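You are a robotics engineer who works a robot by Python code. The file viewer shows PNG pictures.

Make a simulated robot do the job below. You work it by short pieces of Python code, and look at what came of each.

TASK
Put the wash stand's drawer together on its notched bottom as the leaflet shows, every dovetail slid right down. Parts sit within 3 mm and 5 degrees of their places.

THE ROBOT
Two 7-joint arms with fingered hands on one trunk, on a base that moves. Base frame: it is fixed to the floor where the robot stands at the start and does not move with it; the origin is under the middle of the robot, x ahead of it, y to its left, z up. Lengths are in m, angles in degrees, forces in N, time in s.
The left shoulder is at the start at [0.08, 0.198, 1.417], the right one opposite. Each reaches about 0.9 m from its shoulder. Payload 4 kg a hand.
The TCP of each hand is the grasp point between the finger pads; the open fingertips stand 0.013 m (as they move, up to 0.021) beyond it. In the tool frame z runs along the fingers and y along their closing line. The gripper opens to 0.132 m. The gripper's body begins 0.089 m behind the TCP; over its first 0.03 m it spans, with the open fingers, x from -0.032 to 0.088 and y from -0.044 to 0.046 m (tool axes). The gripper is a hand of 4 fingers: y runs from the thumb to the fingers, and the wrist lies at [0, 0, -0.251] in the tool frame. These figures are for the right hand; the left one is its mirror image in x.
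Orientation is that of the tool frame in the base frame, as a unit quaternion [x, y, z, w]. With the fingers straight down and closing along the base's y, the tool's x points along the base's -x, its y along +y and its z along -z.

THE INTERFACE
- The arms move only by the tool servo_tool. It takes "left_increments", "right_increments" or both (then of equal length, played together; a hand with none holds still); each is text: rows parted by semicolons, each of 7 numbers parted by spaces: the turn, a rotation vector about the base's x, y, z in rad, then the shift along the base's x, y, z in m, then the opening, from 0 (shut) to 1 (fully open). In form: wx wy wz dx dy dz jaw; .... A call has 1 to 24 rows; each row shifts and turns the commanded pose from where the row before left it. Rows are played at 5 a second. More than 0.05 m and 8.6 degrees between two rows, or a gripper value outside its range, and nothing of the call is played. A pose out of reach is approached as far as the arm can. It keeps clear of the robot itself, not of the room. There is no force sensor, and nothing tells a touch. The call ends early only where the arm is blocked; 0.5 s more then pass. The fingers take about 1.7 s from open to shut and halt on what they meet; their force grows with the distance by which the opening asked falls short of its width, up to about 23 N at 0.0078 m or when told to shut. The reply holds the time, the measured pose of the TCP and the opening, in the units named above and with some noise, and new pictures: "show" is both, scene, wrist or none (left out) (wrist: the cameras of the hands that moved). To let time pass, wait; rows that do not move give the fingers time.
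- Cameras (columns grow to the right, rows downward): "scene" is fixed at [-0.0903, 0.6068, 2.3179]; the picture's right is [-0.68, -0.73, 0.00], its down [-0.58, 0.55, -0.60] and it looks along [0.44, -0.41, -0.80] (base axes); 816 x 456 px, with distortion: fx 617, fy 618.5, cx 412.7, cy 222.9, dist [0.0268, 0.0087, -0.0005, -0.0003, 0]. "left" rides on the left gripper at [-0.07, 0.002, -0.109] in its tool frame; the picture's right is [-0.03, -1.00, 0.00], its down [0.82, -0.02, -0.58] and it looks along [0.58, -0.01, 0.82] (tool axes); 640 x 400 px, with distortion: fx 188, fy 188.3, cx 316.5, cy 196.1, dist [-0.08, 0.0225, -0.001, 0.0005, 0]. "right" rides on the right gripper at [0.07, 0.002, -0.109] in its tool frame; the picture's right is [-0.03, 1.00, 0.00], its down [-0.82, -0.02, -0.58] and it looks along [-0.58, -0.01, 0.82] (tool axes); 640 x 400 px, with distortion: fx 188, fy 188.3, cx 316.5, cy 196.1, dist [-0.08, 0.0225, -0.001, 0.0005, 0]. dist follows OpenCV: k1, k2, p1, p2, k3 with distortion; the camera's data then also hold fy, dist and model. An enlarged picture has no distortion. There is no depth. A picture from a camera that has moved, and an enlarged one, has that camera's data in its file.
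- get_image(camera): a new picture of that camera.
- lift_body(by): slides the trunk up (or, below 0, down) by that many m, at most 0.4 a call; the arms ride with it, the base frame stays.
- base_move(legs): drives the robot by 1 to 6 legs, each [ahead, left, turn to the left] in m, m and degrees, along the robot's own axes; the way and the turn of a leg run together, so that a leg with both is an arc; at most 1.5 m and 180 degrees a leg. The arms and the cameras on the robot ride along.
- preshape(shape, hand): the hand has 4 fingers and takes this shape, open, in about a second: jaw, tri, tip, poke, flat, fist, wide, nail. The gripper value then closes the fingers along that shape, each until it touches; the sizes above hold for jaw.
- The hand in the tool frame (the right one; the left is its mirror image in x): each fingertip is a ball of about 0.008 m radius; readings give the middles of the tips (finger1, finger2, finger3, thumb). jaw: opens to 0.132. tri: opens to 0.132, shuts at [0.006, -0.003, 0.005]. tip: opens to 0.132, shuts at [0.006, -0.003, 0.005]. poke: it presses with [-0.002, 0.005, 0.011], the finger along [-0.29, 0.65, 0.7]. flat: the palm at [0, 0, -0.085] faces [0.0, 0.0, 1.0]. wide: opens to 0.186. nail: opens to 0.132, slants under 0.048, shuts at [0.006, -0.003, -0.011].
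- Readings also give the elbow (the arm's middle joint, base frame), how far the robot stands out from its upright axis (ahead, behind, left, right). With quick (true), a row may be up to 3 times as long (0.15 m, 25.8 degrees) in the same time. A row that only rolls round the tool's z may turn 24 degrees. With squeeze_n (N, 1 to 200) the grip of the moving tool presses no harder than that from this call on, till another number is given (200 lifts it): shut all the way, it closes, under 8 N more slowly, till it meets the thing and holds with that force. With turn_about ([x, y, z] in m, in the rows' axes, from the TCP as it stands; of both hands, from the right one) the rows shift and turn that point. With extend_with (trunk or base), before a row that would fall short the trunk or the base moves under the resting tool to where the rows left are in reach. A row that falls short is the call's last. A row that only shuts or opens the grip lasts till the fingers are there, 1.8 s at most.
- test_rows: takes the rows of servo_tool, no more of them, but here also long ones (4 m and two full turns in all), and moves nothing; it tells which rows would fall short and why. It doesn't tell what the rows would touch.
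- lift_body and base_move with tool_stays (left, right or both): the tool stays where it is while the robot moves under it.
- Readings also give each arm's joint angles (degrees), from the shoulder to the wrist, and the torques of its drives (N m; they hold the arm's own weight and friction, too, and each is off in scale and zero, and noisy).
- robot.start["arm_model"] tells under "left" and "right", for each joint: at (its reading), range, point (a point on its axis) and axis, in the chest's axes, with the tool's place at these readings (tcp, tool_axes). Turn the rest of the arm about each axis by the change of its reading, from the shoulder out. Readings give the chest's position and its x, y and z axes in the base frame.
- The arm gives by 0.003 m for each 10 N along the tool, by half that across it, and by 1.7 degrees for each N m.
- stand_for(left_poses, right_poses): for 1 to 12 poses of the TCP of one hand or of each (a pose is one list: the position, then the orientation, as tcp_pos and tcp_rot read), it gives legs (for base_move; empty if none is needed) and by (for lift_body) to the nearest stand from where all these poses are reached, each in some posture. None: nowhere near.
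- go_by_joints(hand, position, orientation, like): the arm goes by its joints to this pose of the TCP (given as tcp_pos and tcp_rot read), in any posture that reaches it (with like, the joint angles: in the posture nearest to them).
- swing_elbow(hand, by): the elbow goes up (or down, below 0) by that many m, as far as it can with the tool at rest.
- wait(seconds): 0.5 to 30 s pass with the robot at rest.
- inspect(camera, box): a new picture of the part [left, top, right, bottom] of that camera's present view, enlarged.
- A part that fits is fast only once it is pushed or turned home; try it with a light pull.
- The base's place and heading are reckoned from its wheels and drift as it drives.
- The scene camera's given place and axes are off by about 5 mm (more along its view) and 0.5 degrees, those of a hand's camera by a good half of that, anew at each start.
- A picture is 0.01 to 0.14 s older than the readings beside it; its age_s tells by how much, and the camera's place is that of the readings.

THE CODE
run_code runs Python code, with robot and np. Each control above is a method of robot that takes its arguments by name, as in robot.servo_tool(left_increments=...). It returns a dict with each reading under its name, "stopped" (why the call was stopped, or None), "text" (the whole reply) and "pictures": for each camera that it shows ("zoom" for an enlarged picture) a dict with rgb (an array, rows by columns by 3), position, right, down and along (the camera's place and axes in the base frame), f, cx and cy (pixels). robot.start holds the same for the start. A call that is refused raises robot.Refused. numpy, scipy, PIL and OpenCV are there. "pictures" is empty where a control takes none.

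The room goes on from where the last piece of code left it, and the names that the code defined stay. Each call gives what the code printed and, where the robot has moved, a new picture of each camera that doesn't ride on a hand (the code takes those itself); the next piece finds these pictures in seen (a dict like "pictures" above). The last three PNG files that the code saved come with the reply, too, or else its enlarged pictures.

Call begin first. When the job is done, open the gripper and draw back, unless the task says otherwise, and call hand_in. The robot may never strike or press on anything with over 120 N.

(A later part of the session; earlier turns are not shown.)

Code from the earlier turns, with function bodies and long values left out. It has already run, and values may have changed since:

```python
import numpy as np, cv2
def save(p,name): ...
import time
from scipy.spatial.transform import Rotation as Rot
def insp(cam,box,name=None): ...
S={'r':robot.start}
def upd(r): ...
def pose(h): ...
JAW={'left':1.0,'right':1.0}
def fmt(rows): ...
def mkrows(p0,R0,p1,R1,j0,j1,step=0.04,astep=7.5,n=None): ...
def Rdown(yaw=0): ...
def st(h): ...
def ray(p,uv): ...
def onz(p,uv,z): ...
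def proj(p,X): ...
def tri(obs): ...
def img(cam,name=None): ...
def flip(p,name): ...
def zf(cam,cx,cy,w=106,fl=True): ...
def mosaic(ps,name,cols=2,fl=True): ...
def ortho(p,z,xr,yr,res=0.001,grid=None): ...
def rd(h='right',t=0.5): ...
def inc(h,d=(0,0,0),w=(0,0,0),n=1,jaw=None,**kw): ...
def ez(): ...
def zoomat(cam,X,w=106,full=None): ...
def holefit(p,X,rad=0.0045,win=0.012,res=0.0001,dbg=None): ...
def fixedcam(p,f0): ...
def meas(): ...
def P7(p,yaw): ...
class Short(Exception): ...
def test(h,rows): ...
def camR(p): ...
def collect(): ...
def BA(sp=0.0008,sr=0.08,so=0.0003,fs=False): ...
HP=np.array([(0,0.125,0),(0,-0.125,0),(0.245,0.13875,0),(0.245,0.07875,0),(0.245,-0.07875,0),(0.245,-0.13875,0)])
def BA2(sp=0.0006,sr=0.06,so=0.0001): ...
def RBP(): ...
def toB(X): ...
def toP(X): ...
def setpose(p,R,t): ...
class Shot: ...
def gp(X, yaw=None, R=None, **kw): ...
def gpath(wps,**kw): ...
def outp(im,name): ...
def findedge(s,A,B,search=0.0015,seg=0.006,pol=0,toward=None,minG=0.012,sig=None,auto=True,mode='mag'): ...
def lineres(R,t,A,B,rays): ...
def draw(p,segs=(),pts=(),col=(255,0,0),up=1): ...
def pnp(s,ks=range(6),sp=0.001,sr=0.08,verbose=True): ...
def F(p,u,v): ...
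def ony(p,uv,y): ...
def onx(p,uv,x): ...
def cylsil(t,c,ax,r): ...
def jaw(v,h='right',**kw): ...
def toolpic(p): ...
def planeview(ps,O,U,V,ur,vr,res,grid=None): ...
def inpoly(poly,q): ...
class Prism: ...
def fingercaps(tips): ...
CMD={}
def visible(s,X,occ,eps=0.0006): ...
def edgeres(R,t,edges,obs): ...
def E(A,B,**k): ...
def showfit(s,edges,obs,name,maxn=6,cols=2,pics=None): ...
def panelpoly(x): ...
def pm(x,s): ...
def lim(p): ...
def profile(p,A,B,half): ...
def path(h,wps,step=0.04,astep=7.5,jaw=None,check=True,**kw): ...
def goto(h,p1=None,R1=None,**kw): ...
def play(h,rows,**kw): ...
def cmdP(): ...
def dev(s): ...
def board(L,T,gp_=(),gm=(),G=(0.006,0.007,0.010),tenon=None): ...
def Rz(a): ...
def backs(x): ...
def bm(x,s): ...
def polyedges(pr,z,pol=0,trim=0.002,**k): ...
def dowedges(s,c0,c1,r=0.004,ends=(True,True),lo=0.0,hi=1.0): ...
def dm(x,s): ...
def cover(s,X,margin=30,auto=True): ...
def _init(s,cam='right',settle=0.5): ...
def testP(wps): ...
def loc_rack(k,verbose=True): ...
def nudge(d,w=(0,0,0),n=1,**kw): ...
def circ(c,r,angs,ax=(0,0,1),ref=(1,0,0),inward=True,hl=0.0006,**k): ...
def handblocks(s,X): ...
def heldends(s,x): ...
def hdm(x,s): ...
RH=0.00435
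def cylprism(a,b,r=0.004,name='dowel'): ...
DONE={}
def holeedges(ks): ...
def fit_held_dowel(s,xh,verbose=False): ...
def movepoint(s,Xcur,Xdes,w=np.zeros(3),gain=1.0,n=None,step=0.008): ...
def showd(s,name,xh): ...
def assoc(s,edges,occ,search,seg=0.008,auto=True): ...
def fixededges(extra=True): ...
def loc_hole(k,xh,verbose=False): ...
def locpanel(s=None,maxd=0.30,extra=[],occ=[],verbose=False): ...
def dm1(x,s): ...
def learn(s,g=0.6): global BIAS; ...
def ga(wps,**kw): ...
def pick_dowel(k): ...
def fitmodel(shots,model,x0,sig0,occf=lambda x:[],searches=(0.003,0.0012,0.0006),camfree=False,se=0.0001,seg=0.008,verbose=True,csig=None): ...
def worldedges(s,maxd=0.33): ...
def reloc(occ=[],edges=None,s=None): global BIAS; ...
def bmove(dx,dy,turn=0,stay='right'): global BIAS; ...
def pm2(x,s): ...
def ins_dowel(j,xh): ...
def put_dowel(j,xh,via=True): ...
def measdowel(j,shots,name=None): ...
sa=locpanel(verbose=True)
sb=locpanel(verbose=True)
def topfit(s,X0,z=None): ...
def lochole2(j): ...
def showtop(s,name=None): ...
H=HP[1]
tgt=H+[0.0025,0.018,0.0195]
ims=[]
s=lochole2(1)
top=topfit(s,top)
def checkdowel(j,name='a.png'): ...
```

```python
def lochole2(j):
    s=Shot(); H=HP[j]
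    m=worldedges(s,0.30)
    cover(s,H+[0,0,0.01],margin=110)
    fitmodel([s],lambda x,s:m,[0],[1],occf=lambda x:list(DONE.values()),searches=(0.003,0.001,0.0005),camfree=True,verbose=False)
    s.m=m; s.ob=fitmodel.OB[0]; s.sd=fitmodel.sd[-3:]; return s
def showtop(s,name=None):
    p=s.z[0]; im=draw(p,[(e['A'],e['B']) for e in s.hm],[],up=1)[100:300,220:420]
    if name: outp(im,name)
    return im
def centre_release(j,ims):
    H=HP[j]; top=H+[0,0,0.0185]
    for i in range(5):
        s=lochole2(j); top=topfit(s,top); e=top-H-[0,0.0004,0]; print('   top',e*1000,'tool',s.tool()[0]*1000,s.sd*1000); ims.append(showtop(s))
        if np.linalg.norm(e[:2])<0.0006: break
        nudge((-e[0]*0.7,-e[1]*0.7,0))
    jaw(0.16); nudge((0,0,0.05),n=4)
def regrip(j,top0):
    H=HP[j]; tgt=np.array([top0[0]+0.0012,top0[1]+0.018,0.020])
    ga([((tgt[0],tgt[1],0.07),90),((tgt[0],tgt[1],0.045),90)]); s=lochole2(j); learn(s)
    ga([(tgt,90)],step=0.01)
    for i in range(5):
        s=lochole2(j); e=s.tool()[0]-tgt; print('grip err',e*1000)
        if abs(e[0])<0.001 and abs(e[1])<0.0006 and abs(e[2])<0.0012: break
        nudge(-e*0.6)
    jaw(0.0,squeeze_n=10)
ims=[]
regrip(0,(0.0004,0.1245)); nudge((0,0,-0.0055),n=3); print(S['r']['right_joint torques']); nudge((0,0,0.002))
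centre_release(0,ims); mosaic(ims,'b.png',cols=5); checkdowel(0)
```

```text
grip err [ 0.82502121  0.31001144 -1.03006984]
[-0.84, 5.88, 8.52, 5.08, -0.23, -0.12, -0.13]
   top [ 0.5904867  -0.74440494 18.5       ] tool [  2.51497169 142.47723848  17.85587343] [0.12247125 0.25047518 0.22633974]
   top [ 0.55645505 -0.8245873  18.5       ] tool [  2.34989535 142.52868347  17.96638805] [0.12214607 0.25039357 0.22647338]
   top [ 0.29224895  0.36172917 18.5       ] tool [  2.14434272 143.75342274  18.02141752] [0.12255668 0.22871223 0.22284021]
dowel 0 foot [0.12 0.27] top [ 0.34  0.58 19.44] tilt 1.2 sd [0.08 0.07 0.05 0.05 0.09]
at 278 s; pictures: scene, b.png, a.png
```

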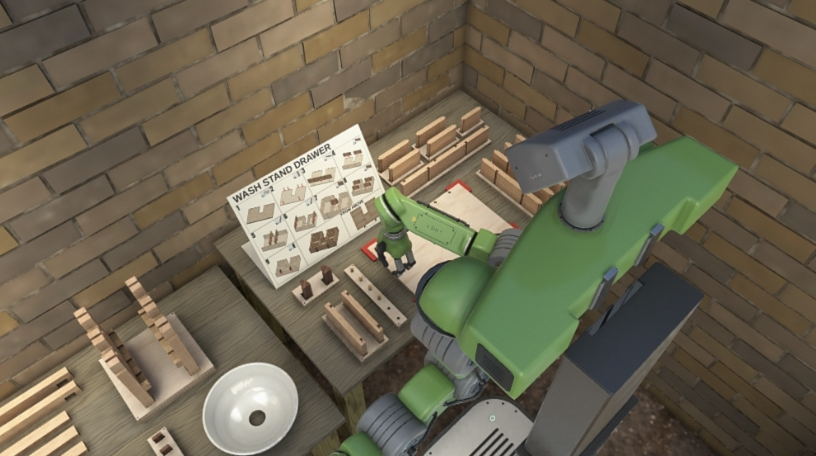

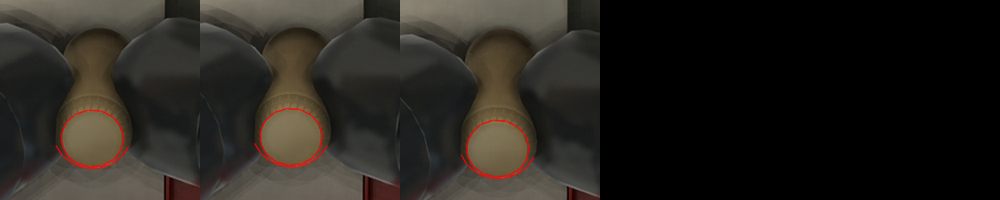

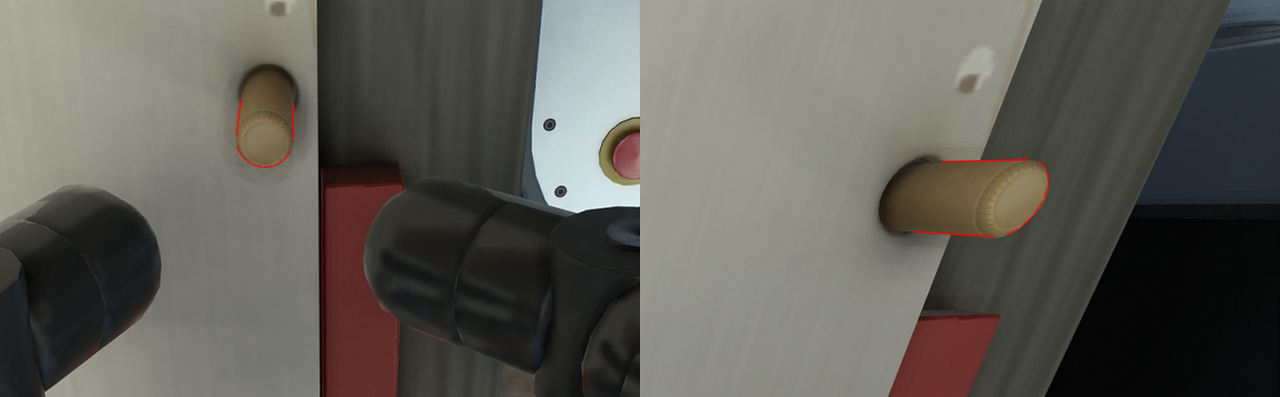

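```python
AM=robot.start['arm_model']
def fk(h,q):
    m=AM[h]; R=np.eye(3); t=np.zeros(3); pts=[];axs=[]
    for i in range(7):
        a=R@np.array(m['axis'][i]); p=R@np.array(m['point'][i])+t; pts.append(p); axs.append(a/np.linalg.norm(a))
        Q=Rot.from_rotvec(axs[-1]*np.radians(q[i]-m['at'][i])).as_matrix(); R=Q@R; t=Q@(t-p)+p
    return R@np.array(m['tcp'])+t,np.array(pts),np.array(axs)
def torq(n=3,h='right'):
    T=[]
    for i in range(n): T.append(upd(robot.wait(seconds=0.5))[h+'_joint torques'])
    return np.mean(T,0)
def force(T0,T=None,h='right'):
    T=torq(2,h) if T is None else T
    tcp,pts,axs=fk(h,S['r'][h+'_joint angles']); J=np.cross(axs,tcp-pts)
    w=np.array([1,0.7,1,1,1,1,0.0]); F=np.linalg.lstsq(J*w[:,None],-(np.array(T)-T0)*w,rcond=None)[0]
    return F   # force of the room on the hand
def pressdowel(j,depth=0.007):
    H=HP[j]; jaw(0.0,squeeze_n=200); tgt=H+[0.0005,0.018,0.040]
    ga([((tgt[0],tgt[1],0.07),90),((tgt[0],tgt[1],0.043),90)])
    for i in range(4):
        s=lochole2(j); e=s.tool()[0]-tgt; 
        if np.linalg.norm(e[:2])<0.0008 and i>0: break
        nudge(-e*0.7)
    learn(s); T0=torq(); z=s.tool()[0][2]
    for dz in (0.034,0.031,0.028,0.026):
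        nudge((0,0,dz-z)); z=dz; F=force(T0); print('press',dz,F.round(1),(toP(pose('right')[0])*1000).round(1),S['r']['right_fingertips'][0],S['r']['right_fingertips'][3])
        if F[2]>16: break
    nudge((0,0,0.04),n=3); jaw(0.16)
pressdowel(0); checkdowel(0)
```

```text
press 0.034 [ 0.4  0.3 -0.5] [ -1.3 140.6  33.7] [0.0174, 0.0056, 0.0037] [0.0177, -0.0029, 0.0043]
press 0.031 [ 0.4 -0.4  2.6] [  0.2 139.9  30.4] [0.0177, 0.0068, 0.0055] [0.019, -0.003, 0.0044]
press 0.028 [ 0.2 -0.7  5.8] [  0.7 139.6  31.2] [0.0181, 0.0068, 0.0043] [0.019, -0.003, 0.0044]
press 0.026 [ 0.7 -0.5  8.7] [ -0.3 139.9  30.4] [0.0181, 0.0068, 0.0043] [0.019, -0.003, 0.0044]
dowel 0 foot [-0.19  0.04] top [-0.57 -0.3  18.19] tilt 1.7 sd [0.08 0.08 0.05 0.05 0.1 ]
at 295 s; pictures: scene, a.png
```

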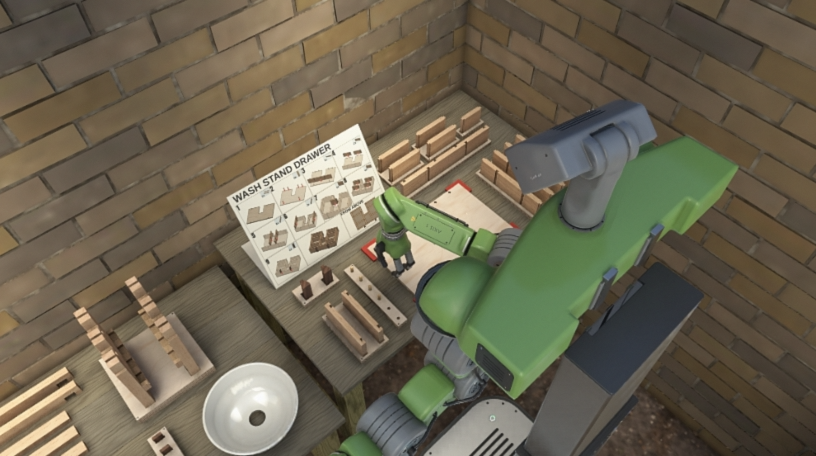

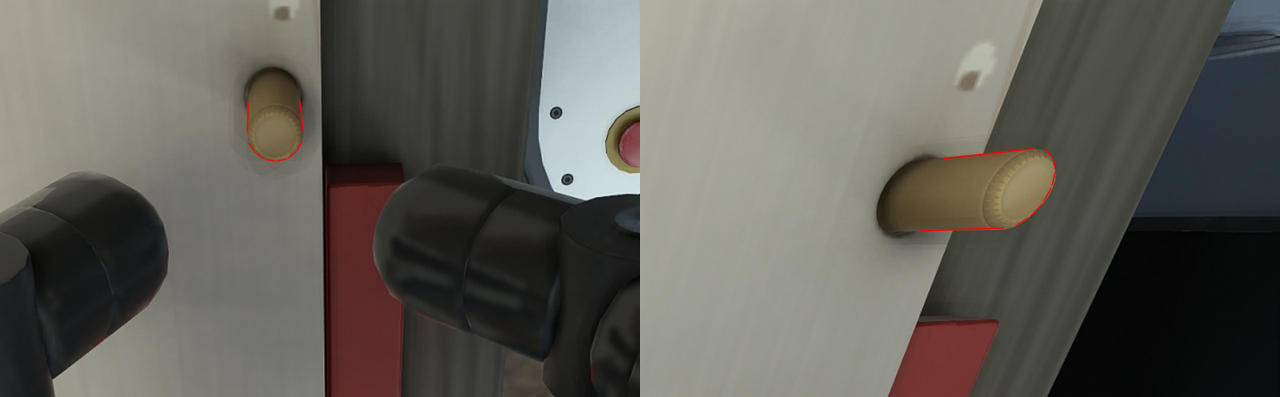

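```python
def pressdowel(j,zs=(0.032,0.027,0.023,0.020),fmax=14):
    H=HP[j]; jaw(0.0,squeeze_n=200); tgt=H+[0.001,0.018,0.039]
    ga([((tgt[0],tgt[1],0.07),90),((tgt[0],tgt[1],0.043),90)])
    for i in range(4):
        s=lochole2(j); e=s.tool()[0]-tgt; 
        if np.linalg.norm(e[:2])<0.0008 and i>0: break
        nudge(-e*0.7)
    learn(s); T0=torq(); z=s.tool()[0][2]
    for dz in zs:
        nudge((0,0,dz-z)); z=dz; F=force(T0); print('press',dz,F.round(1),(toP(pose('right')[0])*1000).round(1),S['r']['right_fingertips'][0],S['r']['right_fingertips'][3])
        if F[2]>fmax: break
    nudge((0,0,0.068-z),n=4); jaw(0.16)
pressdowel(1); checkdowel(1)
```

```text
press 0.032 [ 0.3 -0.2  0.2] [  -0.7 -106.3   31.5] [0.0182, 0.0056, 0.0057] [0.0193, -0.004, 0.0044]
press 0.027 [-0.2 -0.3  8. ] [   1.3 -107.2   30.2] [0.0182, 0.0056, 0.0057] [0.0193, -0.004, 0.0044]
press 0.023 [-0.3 -0.2 14.8] [   1.5 -109.4   29.7] [0.0182, 0.0056, 0.0057] [0.0193, -0.004, 0.0044]
dowel 1 foot [ 0.03 -0.17] top [ 0.31 -0.45 18.03] tilt 1.3 sd [0.08 0.08 0.05 0.05 0.09]
at 312 s; pictures: scene, a.png
```

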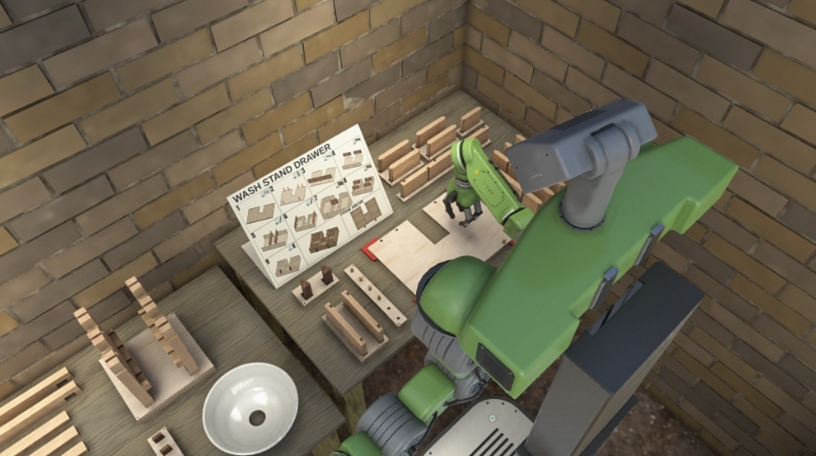

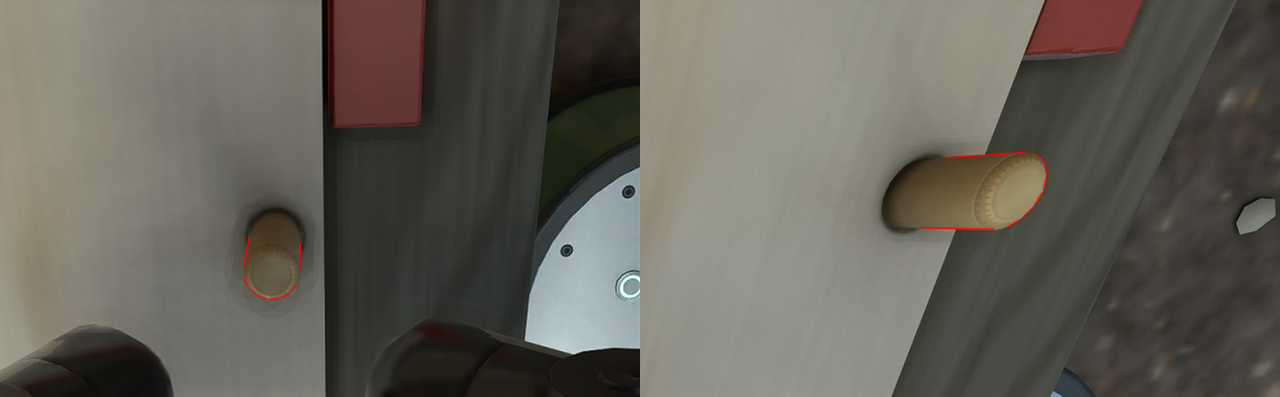

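```python
def ins_dowel(j,xh):
    H=HP[j]
    for i in range(8):
        s,xh=loc_hole(j,xh); a,b=heldends(s,xh); e=b-H; print('  tip',e*1000,s.nh)
        if np.linalg.norm(e[:2])<0.0009 and e[2]<0.0055 and s.nh>=7 and i>0: break
        movepoint(s,b,H+[0,0,0.004],gain=0.7 if np.linalg.norm(e[:2])>0.0015 else 0.45)
    else: raise Short('no alignment')
    ims=[s.z[0]['rgb'][100:300,220:420]]; T0=torq(2); top0=xh.copy()
    DONE['dowel%d'%j]=cylprism(H+[0,0,0.021],H,name='dowel%d'%j)
    nudge((-e[0]*0.35,-e[1]*0.35,-(e[2]+0.003)))
    for i in range(6):
        s=lochole2(j); x2=fit_held_dowel(s,xh); F=force(T0,S['r']['right_joint torques']); slip=(top0[0]-x2[0])/0.47
        x3=xh.copy(); x3[1]=x2[1]; a,_=heldends(s,x3); e=a-H; z=s.tool()[0][2]
        print('  top',e*1000,'slip',round(slip*1000,2),'F',F.round(1)); ims.append(s.z[0]['rgb'][100:300,220:420])
        if i==0 and (slip>0.0025 or F[2]>5): mosaic(ims,'b.png',cols=6); raise Short('did not enter')
        if e[2]<0.0175: break
        nudge((-e[0]*0.4,-e[1]*0.4,-min(0.004,e[2]-0.0155)),n=2)
    centre_release(j,ims); mosaic(ims,'b.png',cols=6)
bmove(0.09,0); ga([((0.12,0.05,0.09),90)]); s=reloc()
t=time.time()
s,xh=pick_dowel(2); put_dowel(5,xh); xx=checkdowel(5); print(time.time()-t)
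```

```text
base [0.2136, 0.0414, 0.1] None [0.2141, 0.0427, 1.4134]
n 56 inl 56 med 0.029 x [0.] sd [1000.      0.41    0.47    0.39    0.13    0.1     0.05]
reloc: shift [-0.1  1.7 -0.4] yaw -0.1 PB [ 0.4987 -0.1736  0.8325] -0.96
hover [ 0.63121389  1.48262254 -0.71944089] 40
  grip err [-0.01356363 -1.12122854  0.28293146] 32
  grip err [ 0.00344426 -1.10314907  0.27661892] 32
  grip err [ 0.68701652 -0.33500668 -0.06679521] 32
n 23 inl 19 med 0.031 x [16.73  1.07 16.45  0.68] sd [0.06 0.06 0.04 0.05]
held [16.73118992  1.07098973 -0.39044161 16.45007672  0.68070876 26.90955839] [[0.0186, 0.0095, 0.0044], [-0.0175, 0.0058, 0.0044], [-0.0177, -0.0054, 0.0051], [0.0191, -0.0101, 0.0045]]
over [-0.42168666 -1.80840719 23.01270381] [-0.44399064 -1.78659749 27.30452769] 9
  tip [1.39851855 3.22774255 5.35214819] 9
  tip [0.4680698  0.8506955  4.52373755] 9
  tip [0.49090044 0.8474927  4.52093402] 9
  tip [0.05883188 0.05470491 3.95100325] 9
  top [ 0.20263781 -0.17676765 23.03390363] slip -1.6 F [0.  0.2 0.1]
  top [ 0.48740769 -0.29651743 20.45118806] slip -2.19 F [0.  0.1 0.2]
  top [-0.28409997  0.05640109 16.77602312] slip -0.01 F [ 0.1 -0.9  2.5]
   top [-0.1100601   1.92821611 18.5       ] tool [ 246.05147152 -121.68607821   15.28375558] [0.08906555 0.06264769 0.10388872]
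   top [ 0.80027667  3.2332268  18.5       ] tool [ 246.04579015 -121.68948073   15.28186113] [0.08926516 0.06249915 0.10377684]
   top [ 0.44878749  3.43387412 18.5       ] tool [ 245.20270884 -124.13604931   14.8620178 ] [0.09025363 0.05829563 0.10078001]
   top [-1.08601057  5.50990158 18.5       ] tool [ 244.71199597 -127.94147495   14.93704005] [0.09727857 0.07608765 0.11444783]
   top [-1.18448222  4.28688993 18.5       ] tool [ 245.2836157  -131.54713736   14.93628949] [0.09365584 0.07463949 0.11814498]
dowel 5 foot [0.08 0.18] top [ 0.01  1.25 20.06] tilt 3.5 sd [0.08 0.22 0.08 0.56 1.26]
196.11228322982788
at 350 s; pictures: scene, b.png, a.png
```

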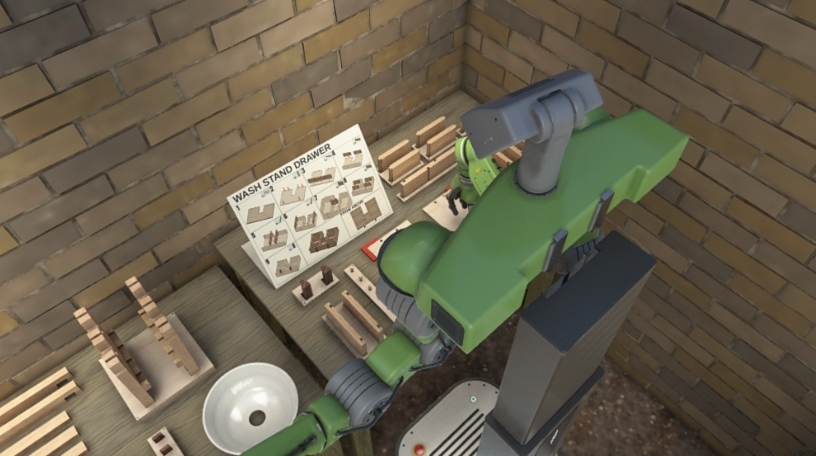

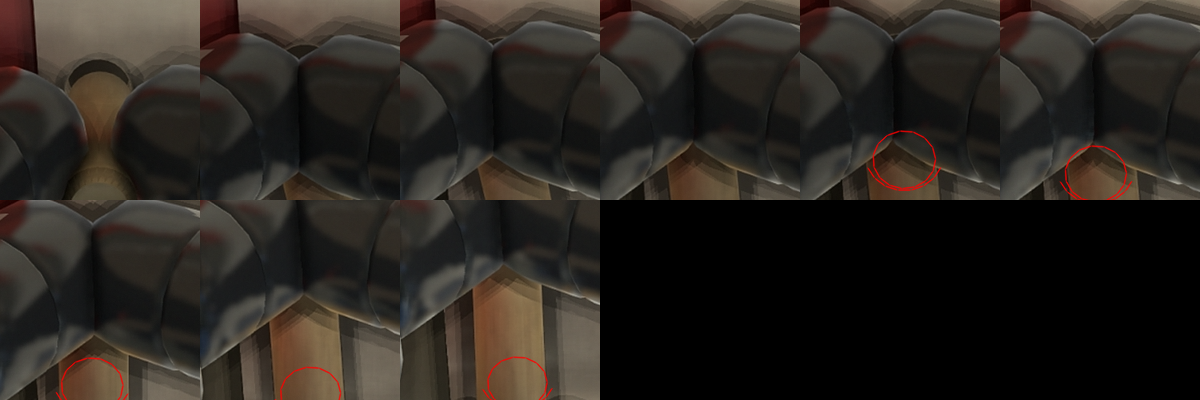

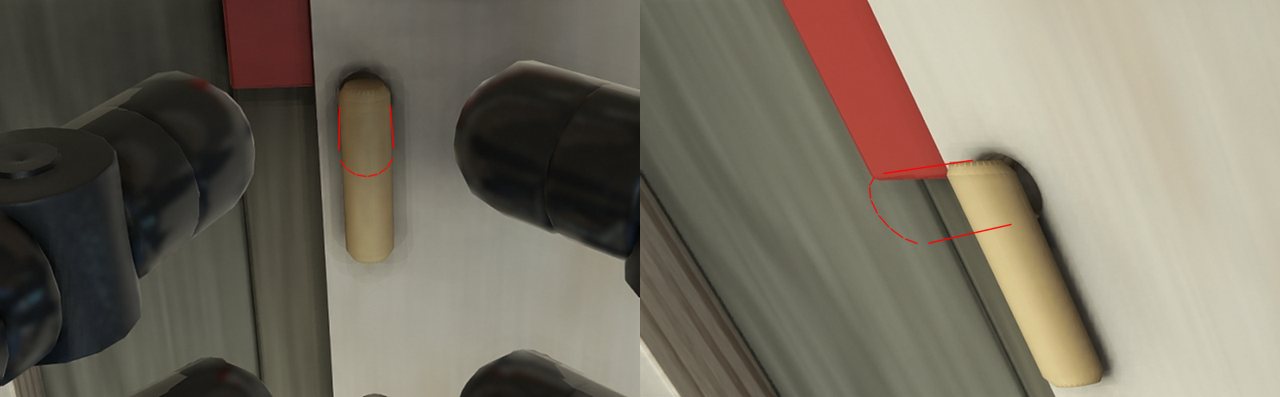

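```python
del DONE['dowel5']
def lying(s,x,z=0.004):
    c=np.array([x[0],x[1],z]); d=np.array([np.sin(x[2]),np.cos(x[2]),0]); a=c+d*0.0137; b=c-d*0.0137; o=[]
    for off,w in cylsil(s.t,c,d,0.00397): o.append(E(b+d*0.004+off,a-d*0.002+off,pol=1,tw=-w,mode='chroma',seg=0.003,minG=0.008))
    v=s.t-a; v=v-(v@d)*d
    return o+circ(a,0.00397,range(-48,49,16),d,v,pol=1,mode='chroma',minG=0.008)
ga([((0.245,-0.10,0.07),90)])
r=upd(robot.preshape(shape='nail',hand='right')); JAW['right']=1.0
jaw(0.2,squeeze_n=5); print(S['r']['right_fingertips'])
LY=cylprism(np.array([0.245,-0.11,0.004]),np.array([0.2451,-0.142,0.0041]),0.005,'ly') if False else Prism([(0.238,-0.145),(0.252,-0.145),(0.252,-0.108),(0.238,-0.108)],0.008,name='ly')
s=locpanel(occ=[LY]); learn(s); p=cover(s,(0.245,-0.125,0.004),margin=130)
s.nohand=True
xl,sd=fitmodel([s],lambda x,s:lying(s,x),[0.245,-0.126,0],[0.003,0.003,0.1],searches=(0.003,0.001,0.0005))
outp(draw(p,[(e['A'],e['B']) for e in lying(s,xl)],up=2),'a.png')
pt,Rt=s.tool(); mosaic([s.zoom(pt+Rt.apply([0.018,0,-0.01])),s.zoom(pt+Rt.apply([-0.018,0,-0.01]))],'b.png')
insp('scene',[400,150,520,240],'c.png')
```

```text
[[0.0182, 0.0197, -0.0109], [-0.0176, 0.0204, -0.0108], [-0.0175, -0.0196, -0.0114], [0.0186, -0.0227, -0.0112]]
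n 21 inl 19 med 0.035 x [ 244.92 -127.29   -0.2 ] sd [0.03 0.05 4.51]
at 355 s; pictures: scene, a.png, b.png, c.png
```

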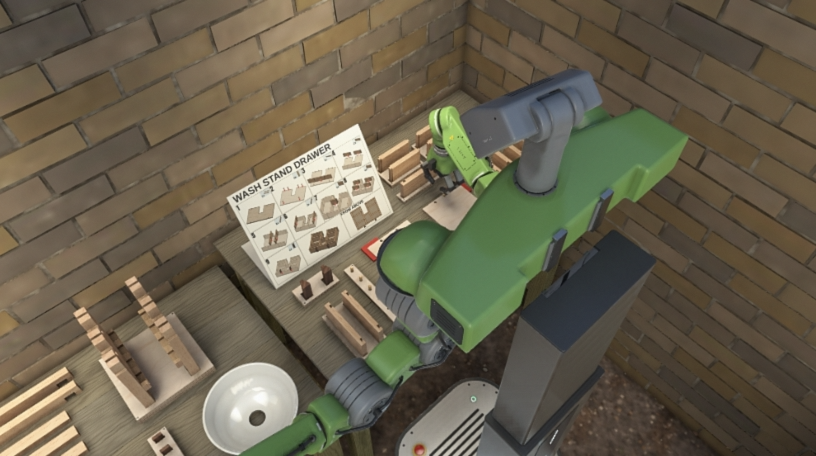

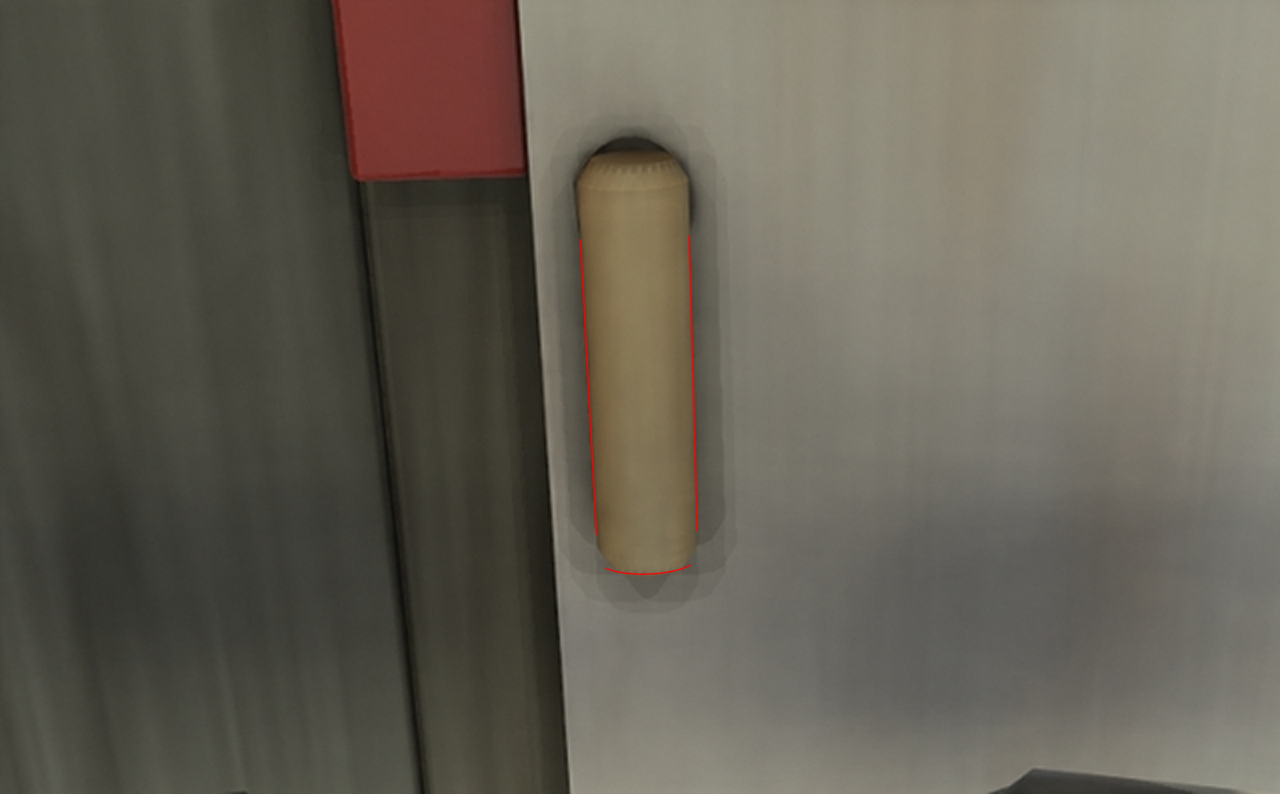

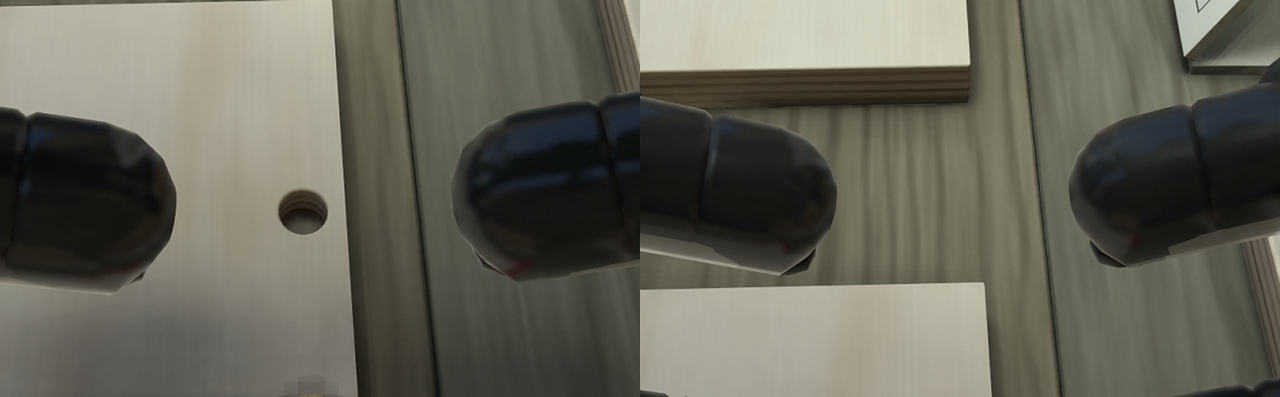

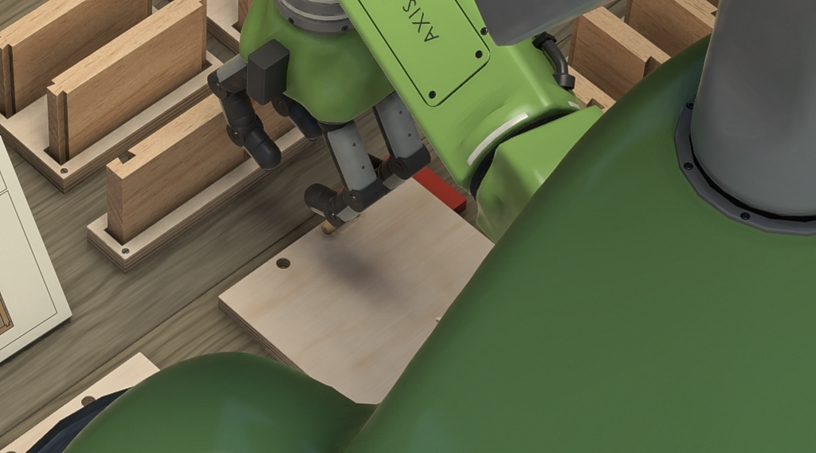

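```python
def Rlevel(psi,pitch=90): return Rot.from_euler('z',psi,degrees=True)*Rot.from_euler('y',-pitch,degrees=True)*Rdown(180)
print(Rlevel(0).as_matrix().round(2))
def PP(X,R): return list(map(float,toB(X)))+list(map(float,(RBP()*R).as_quat()))
for psi in (0,20,35):
    print(psi,robot.stand_for(right_poses=[PP((0.03,0.27,0.04),Rlevel(psi)),PP((0.03,0.27,0.10),Rlevel(psi)),PP((0.03,0.27,0.12),Rlevel(psi,45)),PP((0.03,0.27,0.12),Rlevel(psi,0))])['text'])
def testP(wps,off=(0,0,0),full=False):
    p,R=CMD['right']; rows=[]
    for X,yaw in wps:
        p1=toB(X)+off; R1=RBP()*(Rdown(yaw) if np.isscalar(yaw) else yaw); rows+=mkrows(p,R,p1,R1,1,1,step=0.3,astep=45); p,R=p1,R1
    t=robot.test_rows(right_increments=fmt(rows))['text']; return t if full else t.split('\n')[0]
for off in [(0,0,0),(0.1,0,0),(0.15,-0.1,0.05),(0.2,-0.1,0.15)]:
  for psi in (0,25):
    print(off,psi,testP([((0.05,0.2,0.12),135),((0.03,0.27,0.12),Rlevel(psi,0)),((0.03,0.27,0.12),Rlevel(psi,90)),((0.03,0.27,0.04),Rlevel(psi,90))],off))
```

```text
[[ 0. -0.  1.]
 [-0. -1.  0.]
 [ 1. -0. -0.]]
0 legs: []
by: -0.1
20 legs: []
by: -0.1
35 legs: []
by: -0.1
(0, 0, 0) 0 every row is in reach
(0, 0, 0) 25 every row is in reach
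(0.1, 0, 0) 0 every row is in reach
(0.1, 0, 0) 25 every row is in reach
(0.15, -0.1, 0.05) 0 every row is in reach
(0.15, -0.1, 0.05) 25 right hand would fall short: row 5, 6 (row 5: joint 5 at its end (1 is at the shoulder); short by 0.0 m and 41.0 degrees; another posture of the arm reaches the last pose; with extend_with the robot looks for a place from which the rows are in reach)
(0.2, -0.1, 0.15) 0 every row is in reach
(0.2, -0.1, 0.15) 25 right hand would fall short: row 5, 6 (row 5: joint 5 at its end (1 is at the shoulder); short by 0.0 m and 33.0 degrees; another posture of the arm reaches the last pose; with extend_with the robot looks for a place from which the rows are in reach)
at 355 s; pictures: scene
```

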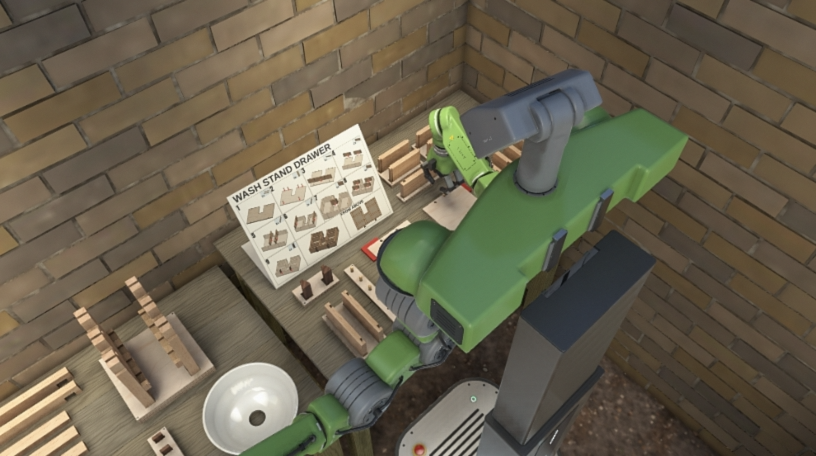

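```python
jaw(0.13,squeeze_n=5); s=Shot(); print(S['r']['right_fingertips'],s.tool()[0])
p=toolpic(insp('right',[110,100,520,356]))
outp(planeview([p],(0.027,0,0),(0,1,0),(0,0,1),(-0.09,0.09),(-0.07,0.01),0.0002,0.01),'a.png')
for X in [(0.32,-0.02,0.063),(0.32,-0.1,0.063),(0.32,-0.17,0.063)]: cover(s,X,margin=100)
outp(planeview(s.z+[s.full],(0,0,0.0633),(0,-1,0),(-1,0,0),(-0.04,0.24),(-0.42,-0.26),0.0004,0.02),'b.png'); save(s.full,'c.png')
```

```text
[[0.018, 0.0159, -0.0114], [-0.019, 0.0163, -0.0116], [-0.0177, -0.0173, -0.0111], [0.0182, -0.0167, -0.0105]] [ 0.2442859  -0.09868325  0.06927841]
at 357 s; pictures: scene, a.png, b.png, c.png
```

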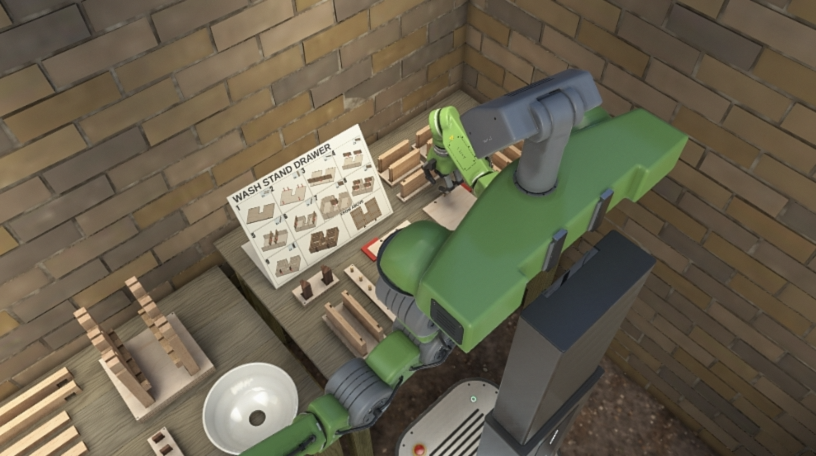

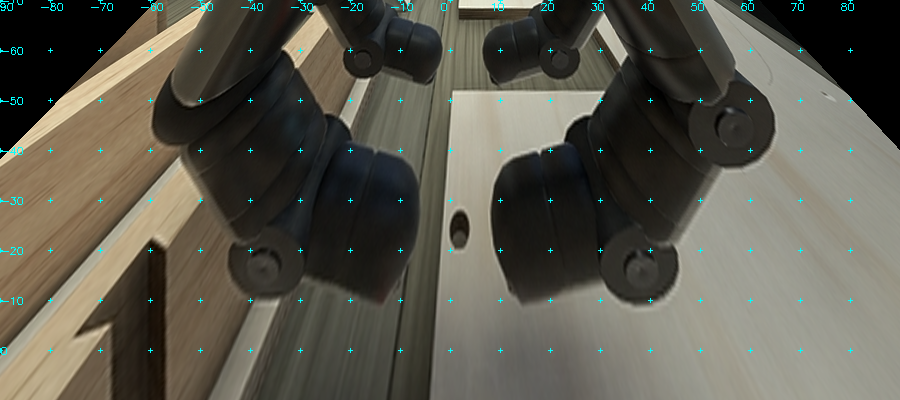

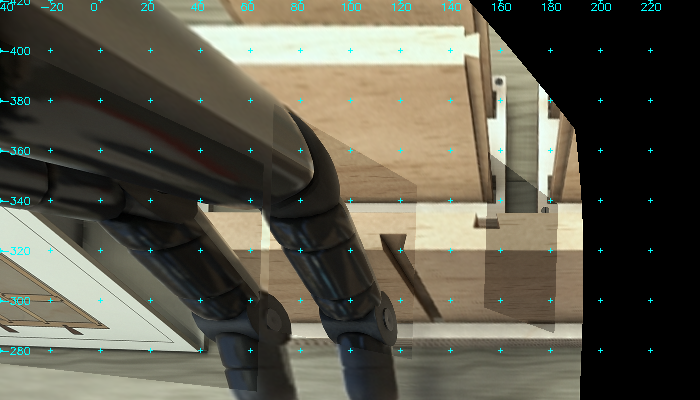

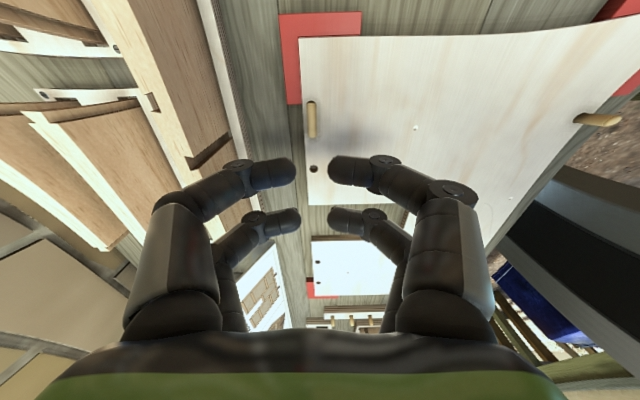

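```python
def fingercaps(tips):
    C=[]
    for x,y,z in tips:
        d=abs(y)-0.0156
        if z<-0.004:
            sg=np.sign(y); J=[(x,y,z),(x,y+sg*0.021,-0.017),(x,sg*(0.053+d*0.5),-0.046),(x,sg*0.028,-0.085)]
        elif y<0: J=[(x,y,z),(x,-0.0255-d*0.95,-0.0138),(x,-0.0418-d*0.55,-0.045),(x,-0.028,-0.085)]
        else: J=[(x,y,z),(x,0.0323+d*0.9,-0.0094),(x,0.0454+d*0.55,-0.040),(x,0.028,-0.085)]
        J=np.array(J)
        for i,(r0,r1) in enumerate([(0.0095,0.013),(0.013,0.015),(0.015,0.016)]):
            for u in np.linspace(0,1,6): C.append([*(J[i]+(J[i+1]-J[i])*u),r0+(r1-r0)*u])
    return np.array(C)
def servo_to(tgt,tol=(0.0008,0.0008,0.0008),occ=[],n=5,first=False):
    for i in range(n):
        s=locpanel(occ=occ); e=s.tool()[0]-tgt; print('  err',(e*1000).round(2),(fitmodel.sd[-3:]*1000).round(2))
        if (np.abs(e)<tol).all(): break
        nudge(-e*0.65)
    learn(s); return s
tgt=np.array([0.2450,-0.1503,0.018])
ga([((tgt[0],tgt[1],0.06),90),(tgt,90)],step=0.02); s=servo_to(tgt,(0.001,0.001,0.002),occ=[LY])
tgt[2]=0.0005; ga([(tgt,90)],step=0.006); s=locpanel(occ=[LY]); print((s.tool()[0]-tgt)*1000); T0=torq()
outp(draw(s.zoom((0.245,-0.128,0.004)),up=2),'a.png'); insp('scene',[420,170,500,225],'c.png')
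```

```text
err [-1.01 -1.25  1.16] [0.11 0.04 0.12]
  err [ 0.6  -0.01  0.78] [0.1  0.04 0.12]
[0.8975307  0.85226152 1.62458324]
at 363 s; pictures: scene, a.png, c.png
```

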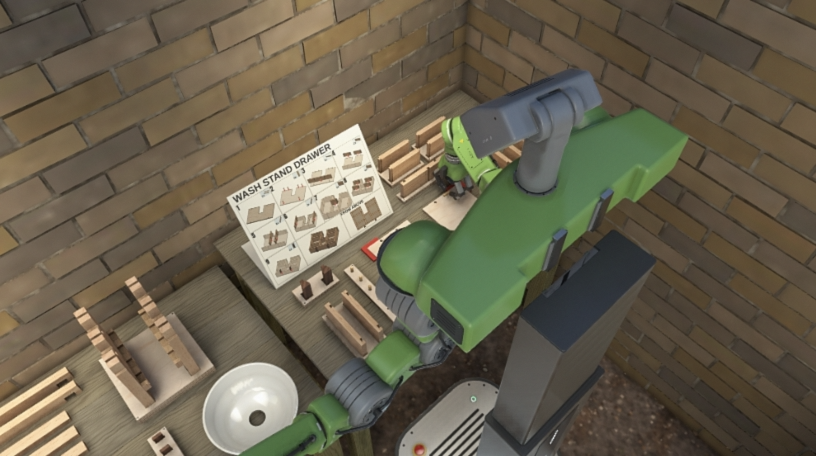

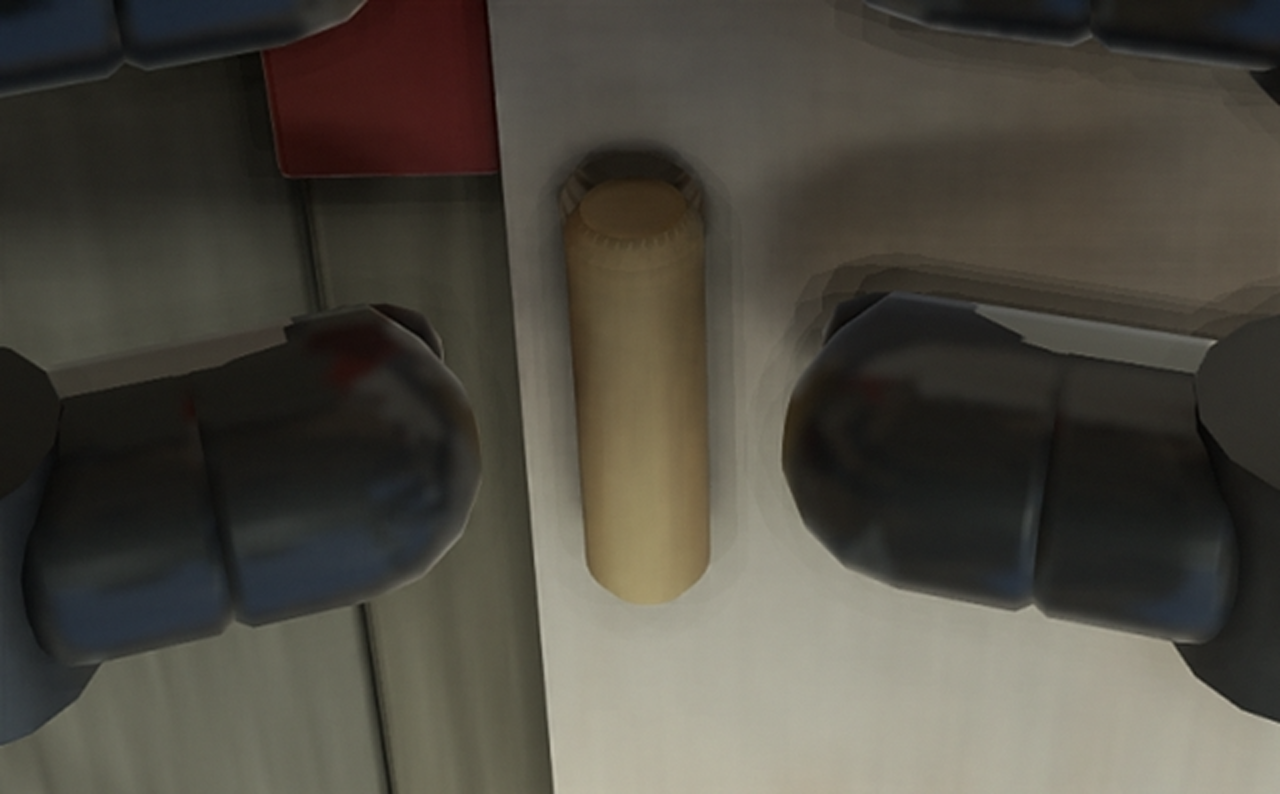

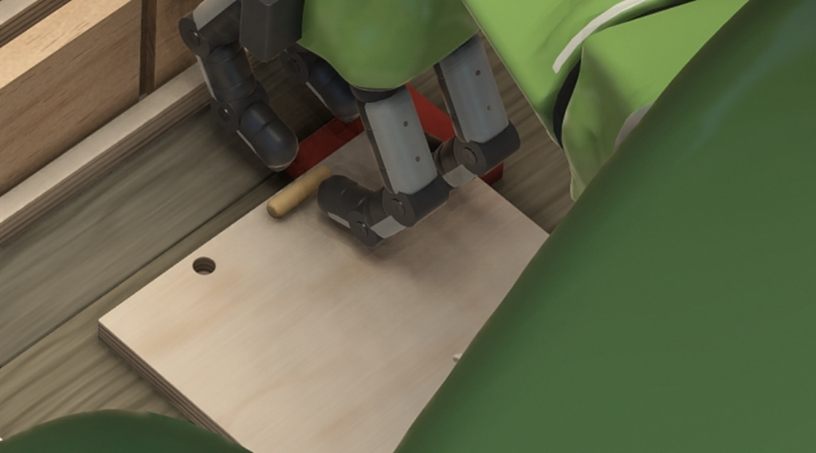

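```python
nudge((0,0,-0.0025),n=2)
ims=[]
for i in range(3):
    nudge((-0.0055,0,0),n=8); s=Shot(); pt,Rt=s.tool(); ims.append(s.zoom(pt+Rt.apply([-0.022,0,-0.005]))); print(pt*1000,force(T0).round(1))
mosaic(ims,'a.png',fl=False)
```

```text
[ 240.77214932 -147.13166965   -3.20678793] [ 0.3 -0.  -0.1]
[ 233.70552702 -148.40127082   -1.76832937] [ 0.6 -0.1 -0. ]
[ 229.40141591 -147.77891782   -2.68680917] [ 0.9 -0.2 -0.4]
at 374 s; pictures: scene, a.png
```

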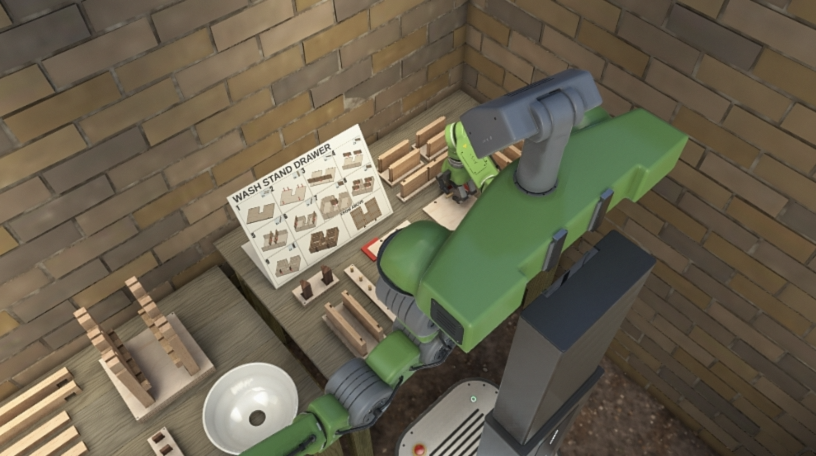

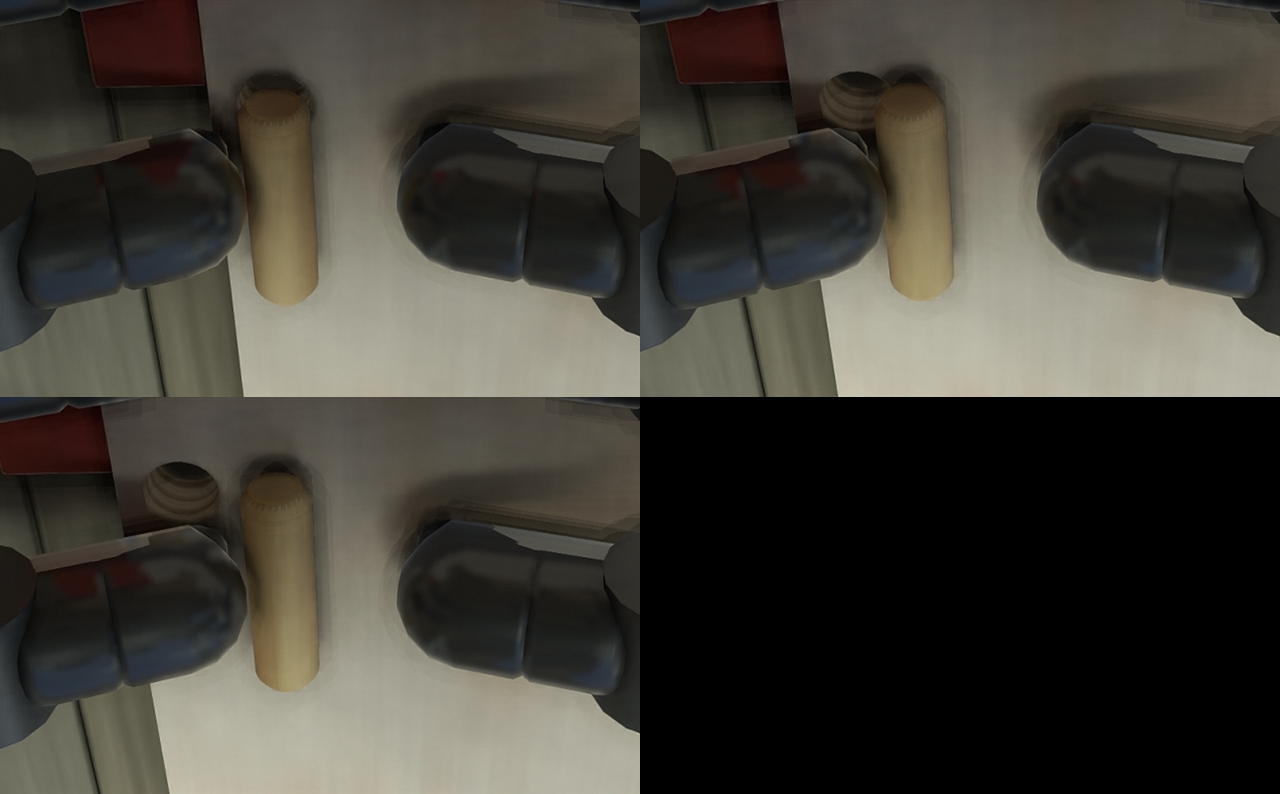

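```python
nudge((0.0045,-0.002,0.0005),n=2)
LY=Prism([(0.226,-0.145),(0.242,-0.145),(0.242,-0.108),(0.226,-0.108)],0.008,name='ly')
s=locpanel(occ=[LY]); s.nohand=True
xl,sd=fitmodel([s],lambda x,s:lying(s,x),[0.234,-0.127,0],[0.003,0.003,0.1],searches=(0.003,0.001,0.0005)); print(s.tool()[0]*1000)
e=s.tool()[0]-np.array([xl[0],xl[1]-0.005-0.018,0]); print(e*1000); nudge((-e[0]*0.7,-e[1]*0.7,0))
T0=torq()
for i in range(6):
    nudge((0,0,-0.0012)); F=force(T0); print(F.round(1),toP(pose('right')[0])*1000)
    if F[2]>2.0: break
s=locpanel(occ=[LY]); pt,Rt=s.tool(); print(pt*1000); outp(draw(s.zoom(pt+Rt.apply([-0.022,0,-0.005])),up=2),'a.png')
```

```text
n 21 inl 21 med 0.039 x [ 234.14 -128.01    4.07] sd [0.03 0.08 4.23]
[ 233.91521814 -150.01944424   -1.38016916]
[-0.22963792  0.99515736 -1.38016916]
[-0.2 -0.   0.2] [ 233.09025804 -152.358421     -1.85577751]
[ 0.7 -0.4  2.4] [ 231.48045541 -151.78524084   -3.75577751]
[ 233.45119127 -150.80287473   -3.0229203 ]
at 381 s; pictures: scene, a.png
```

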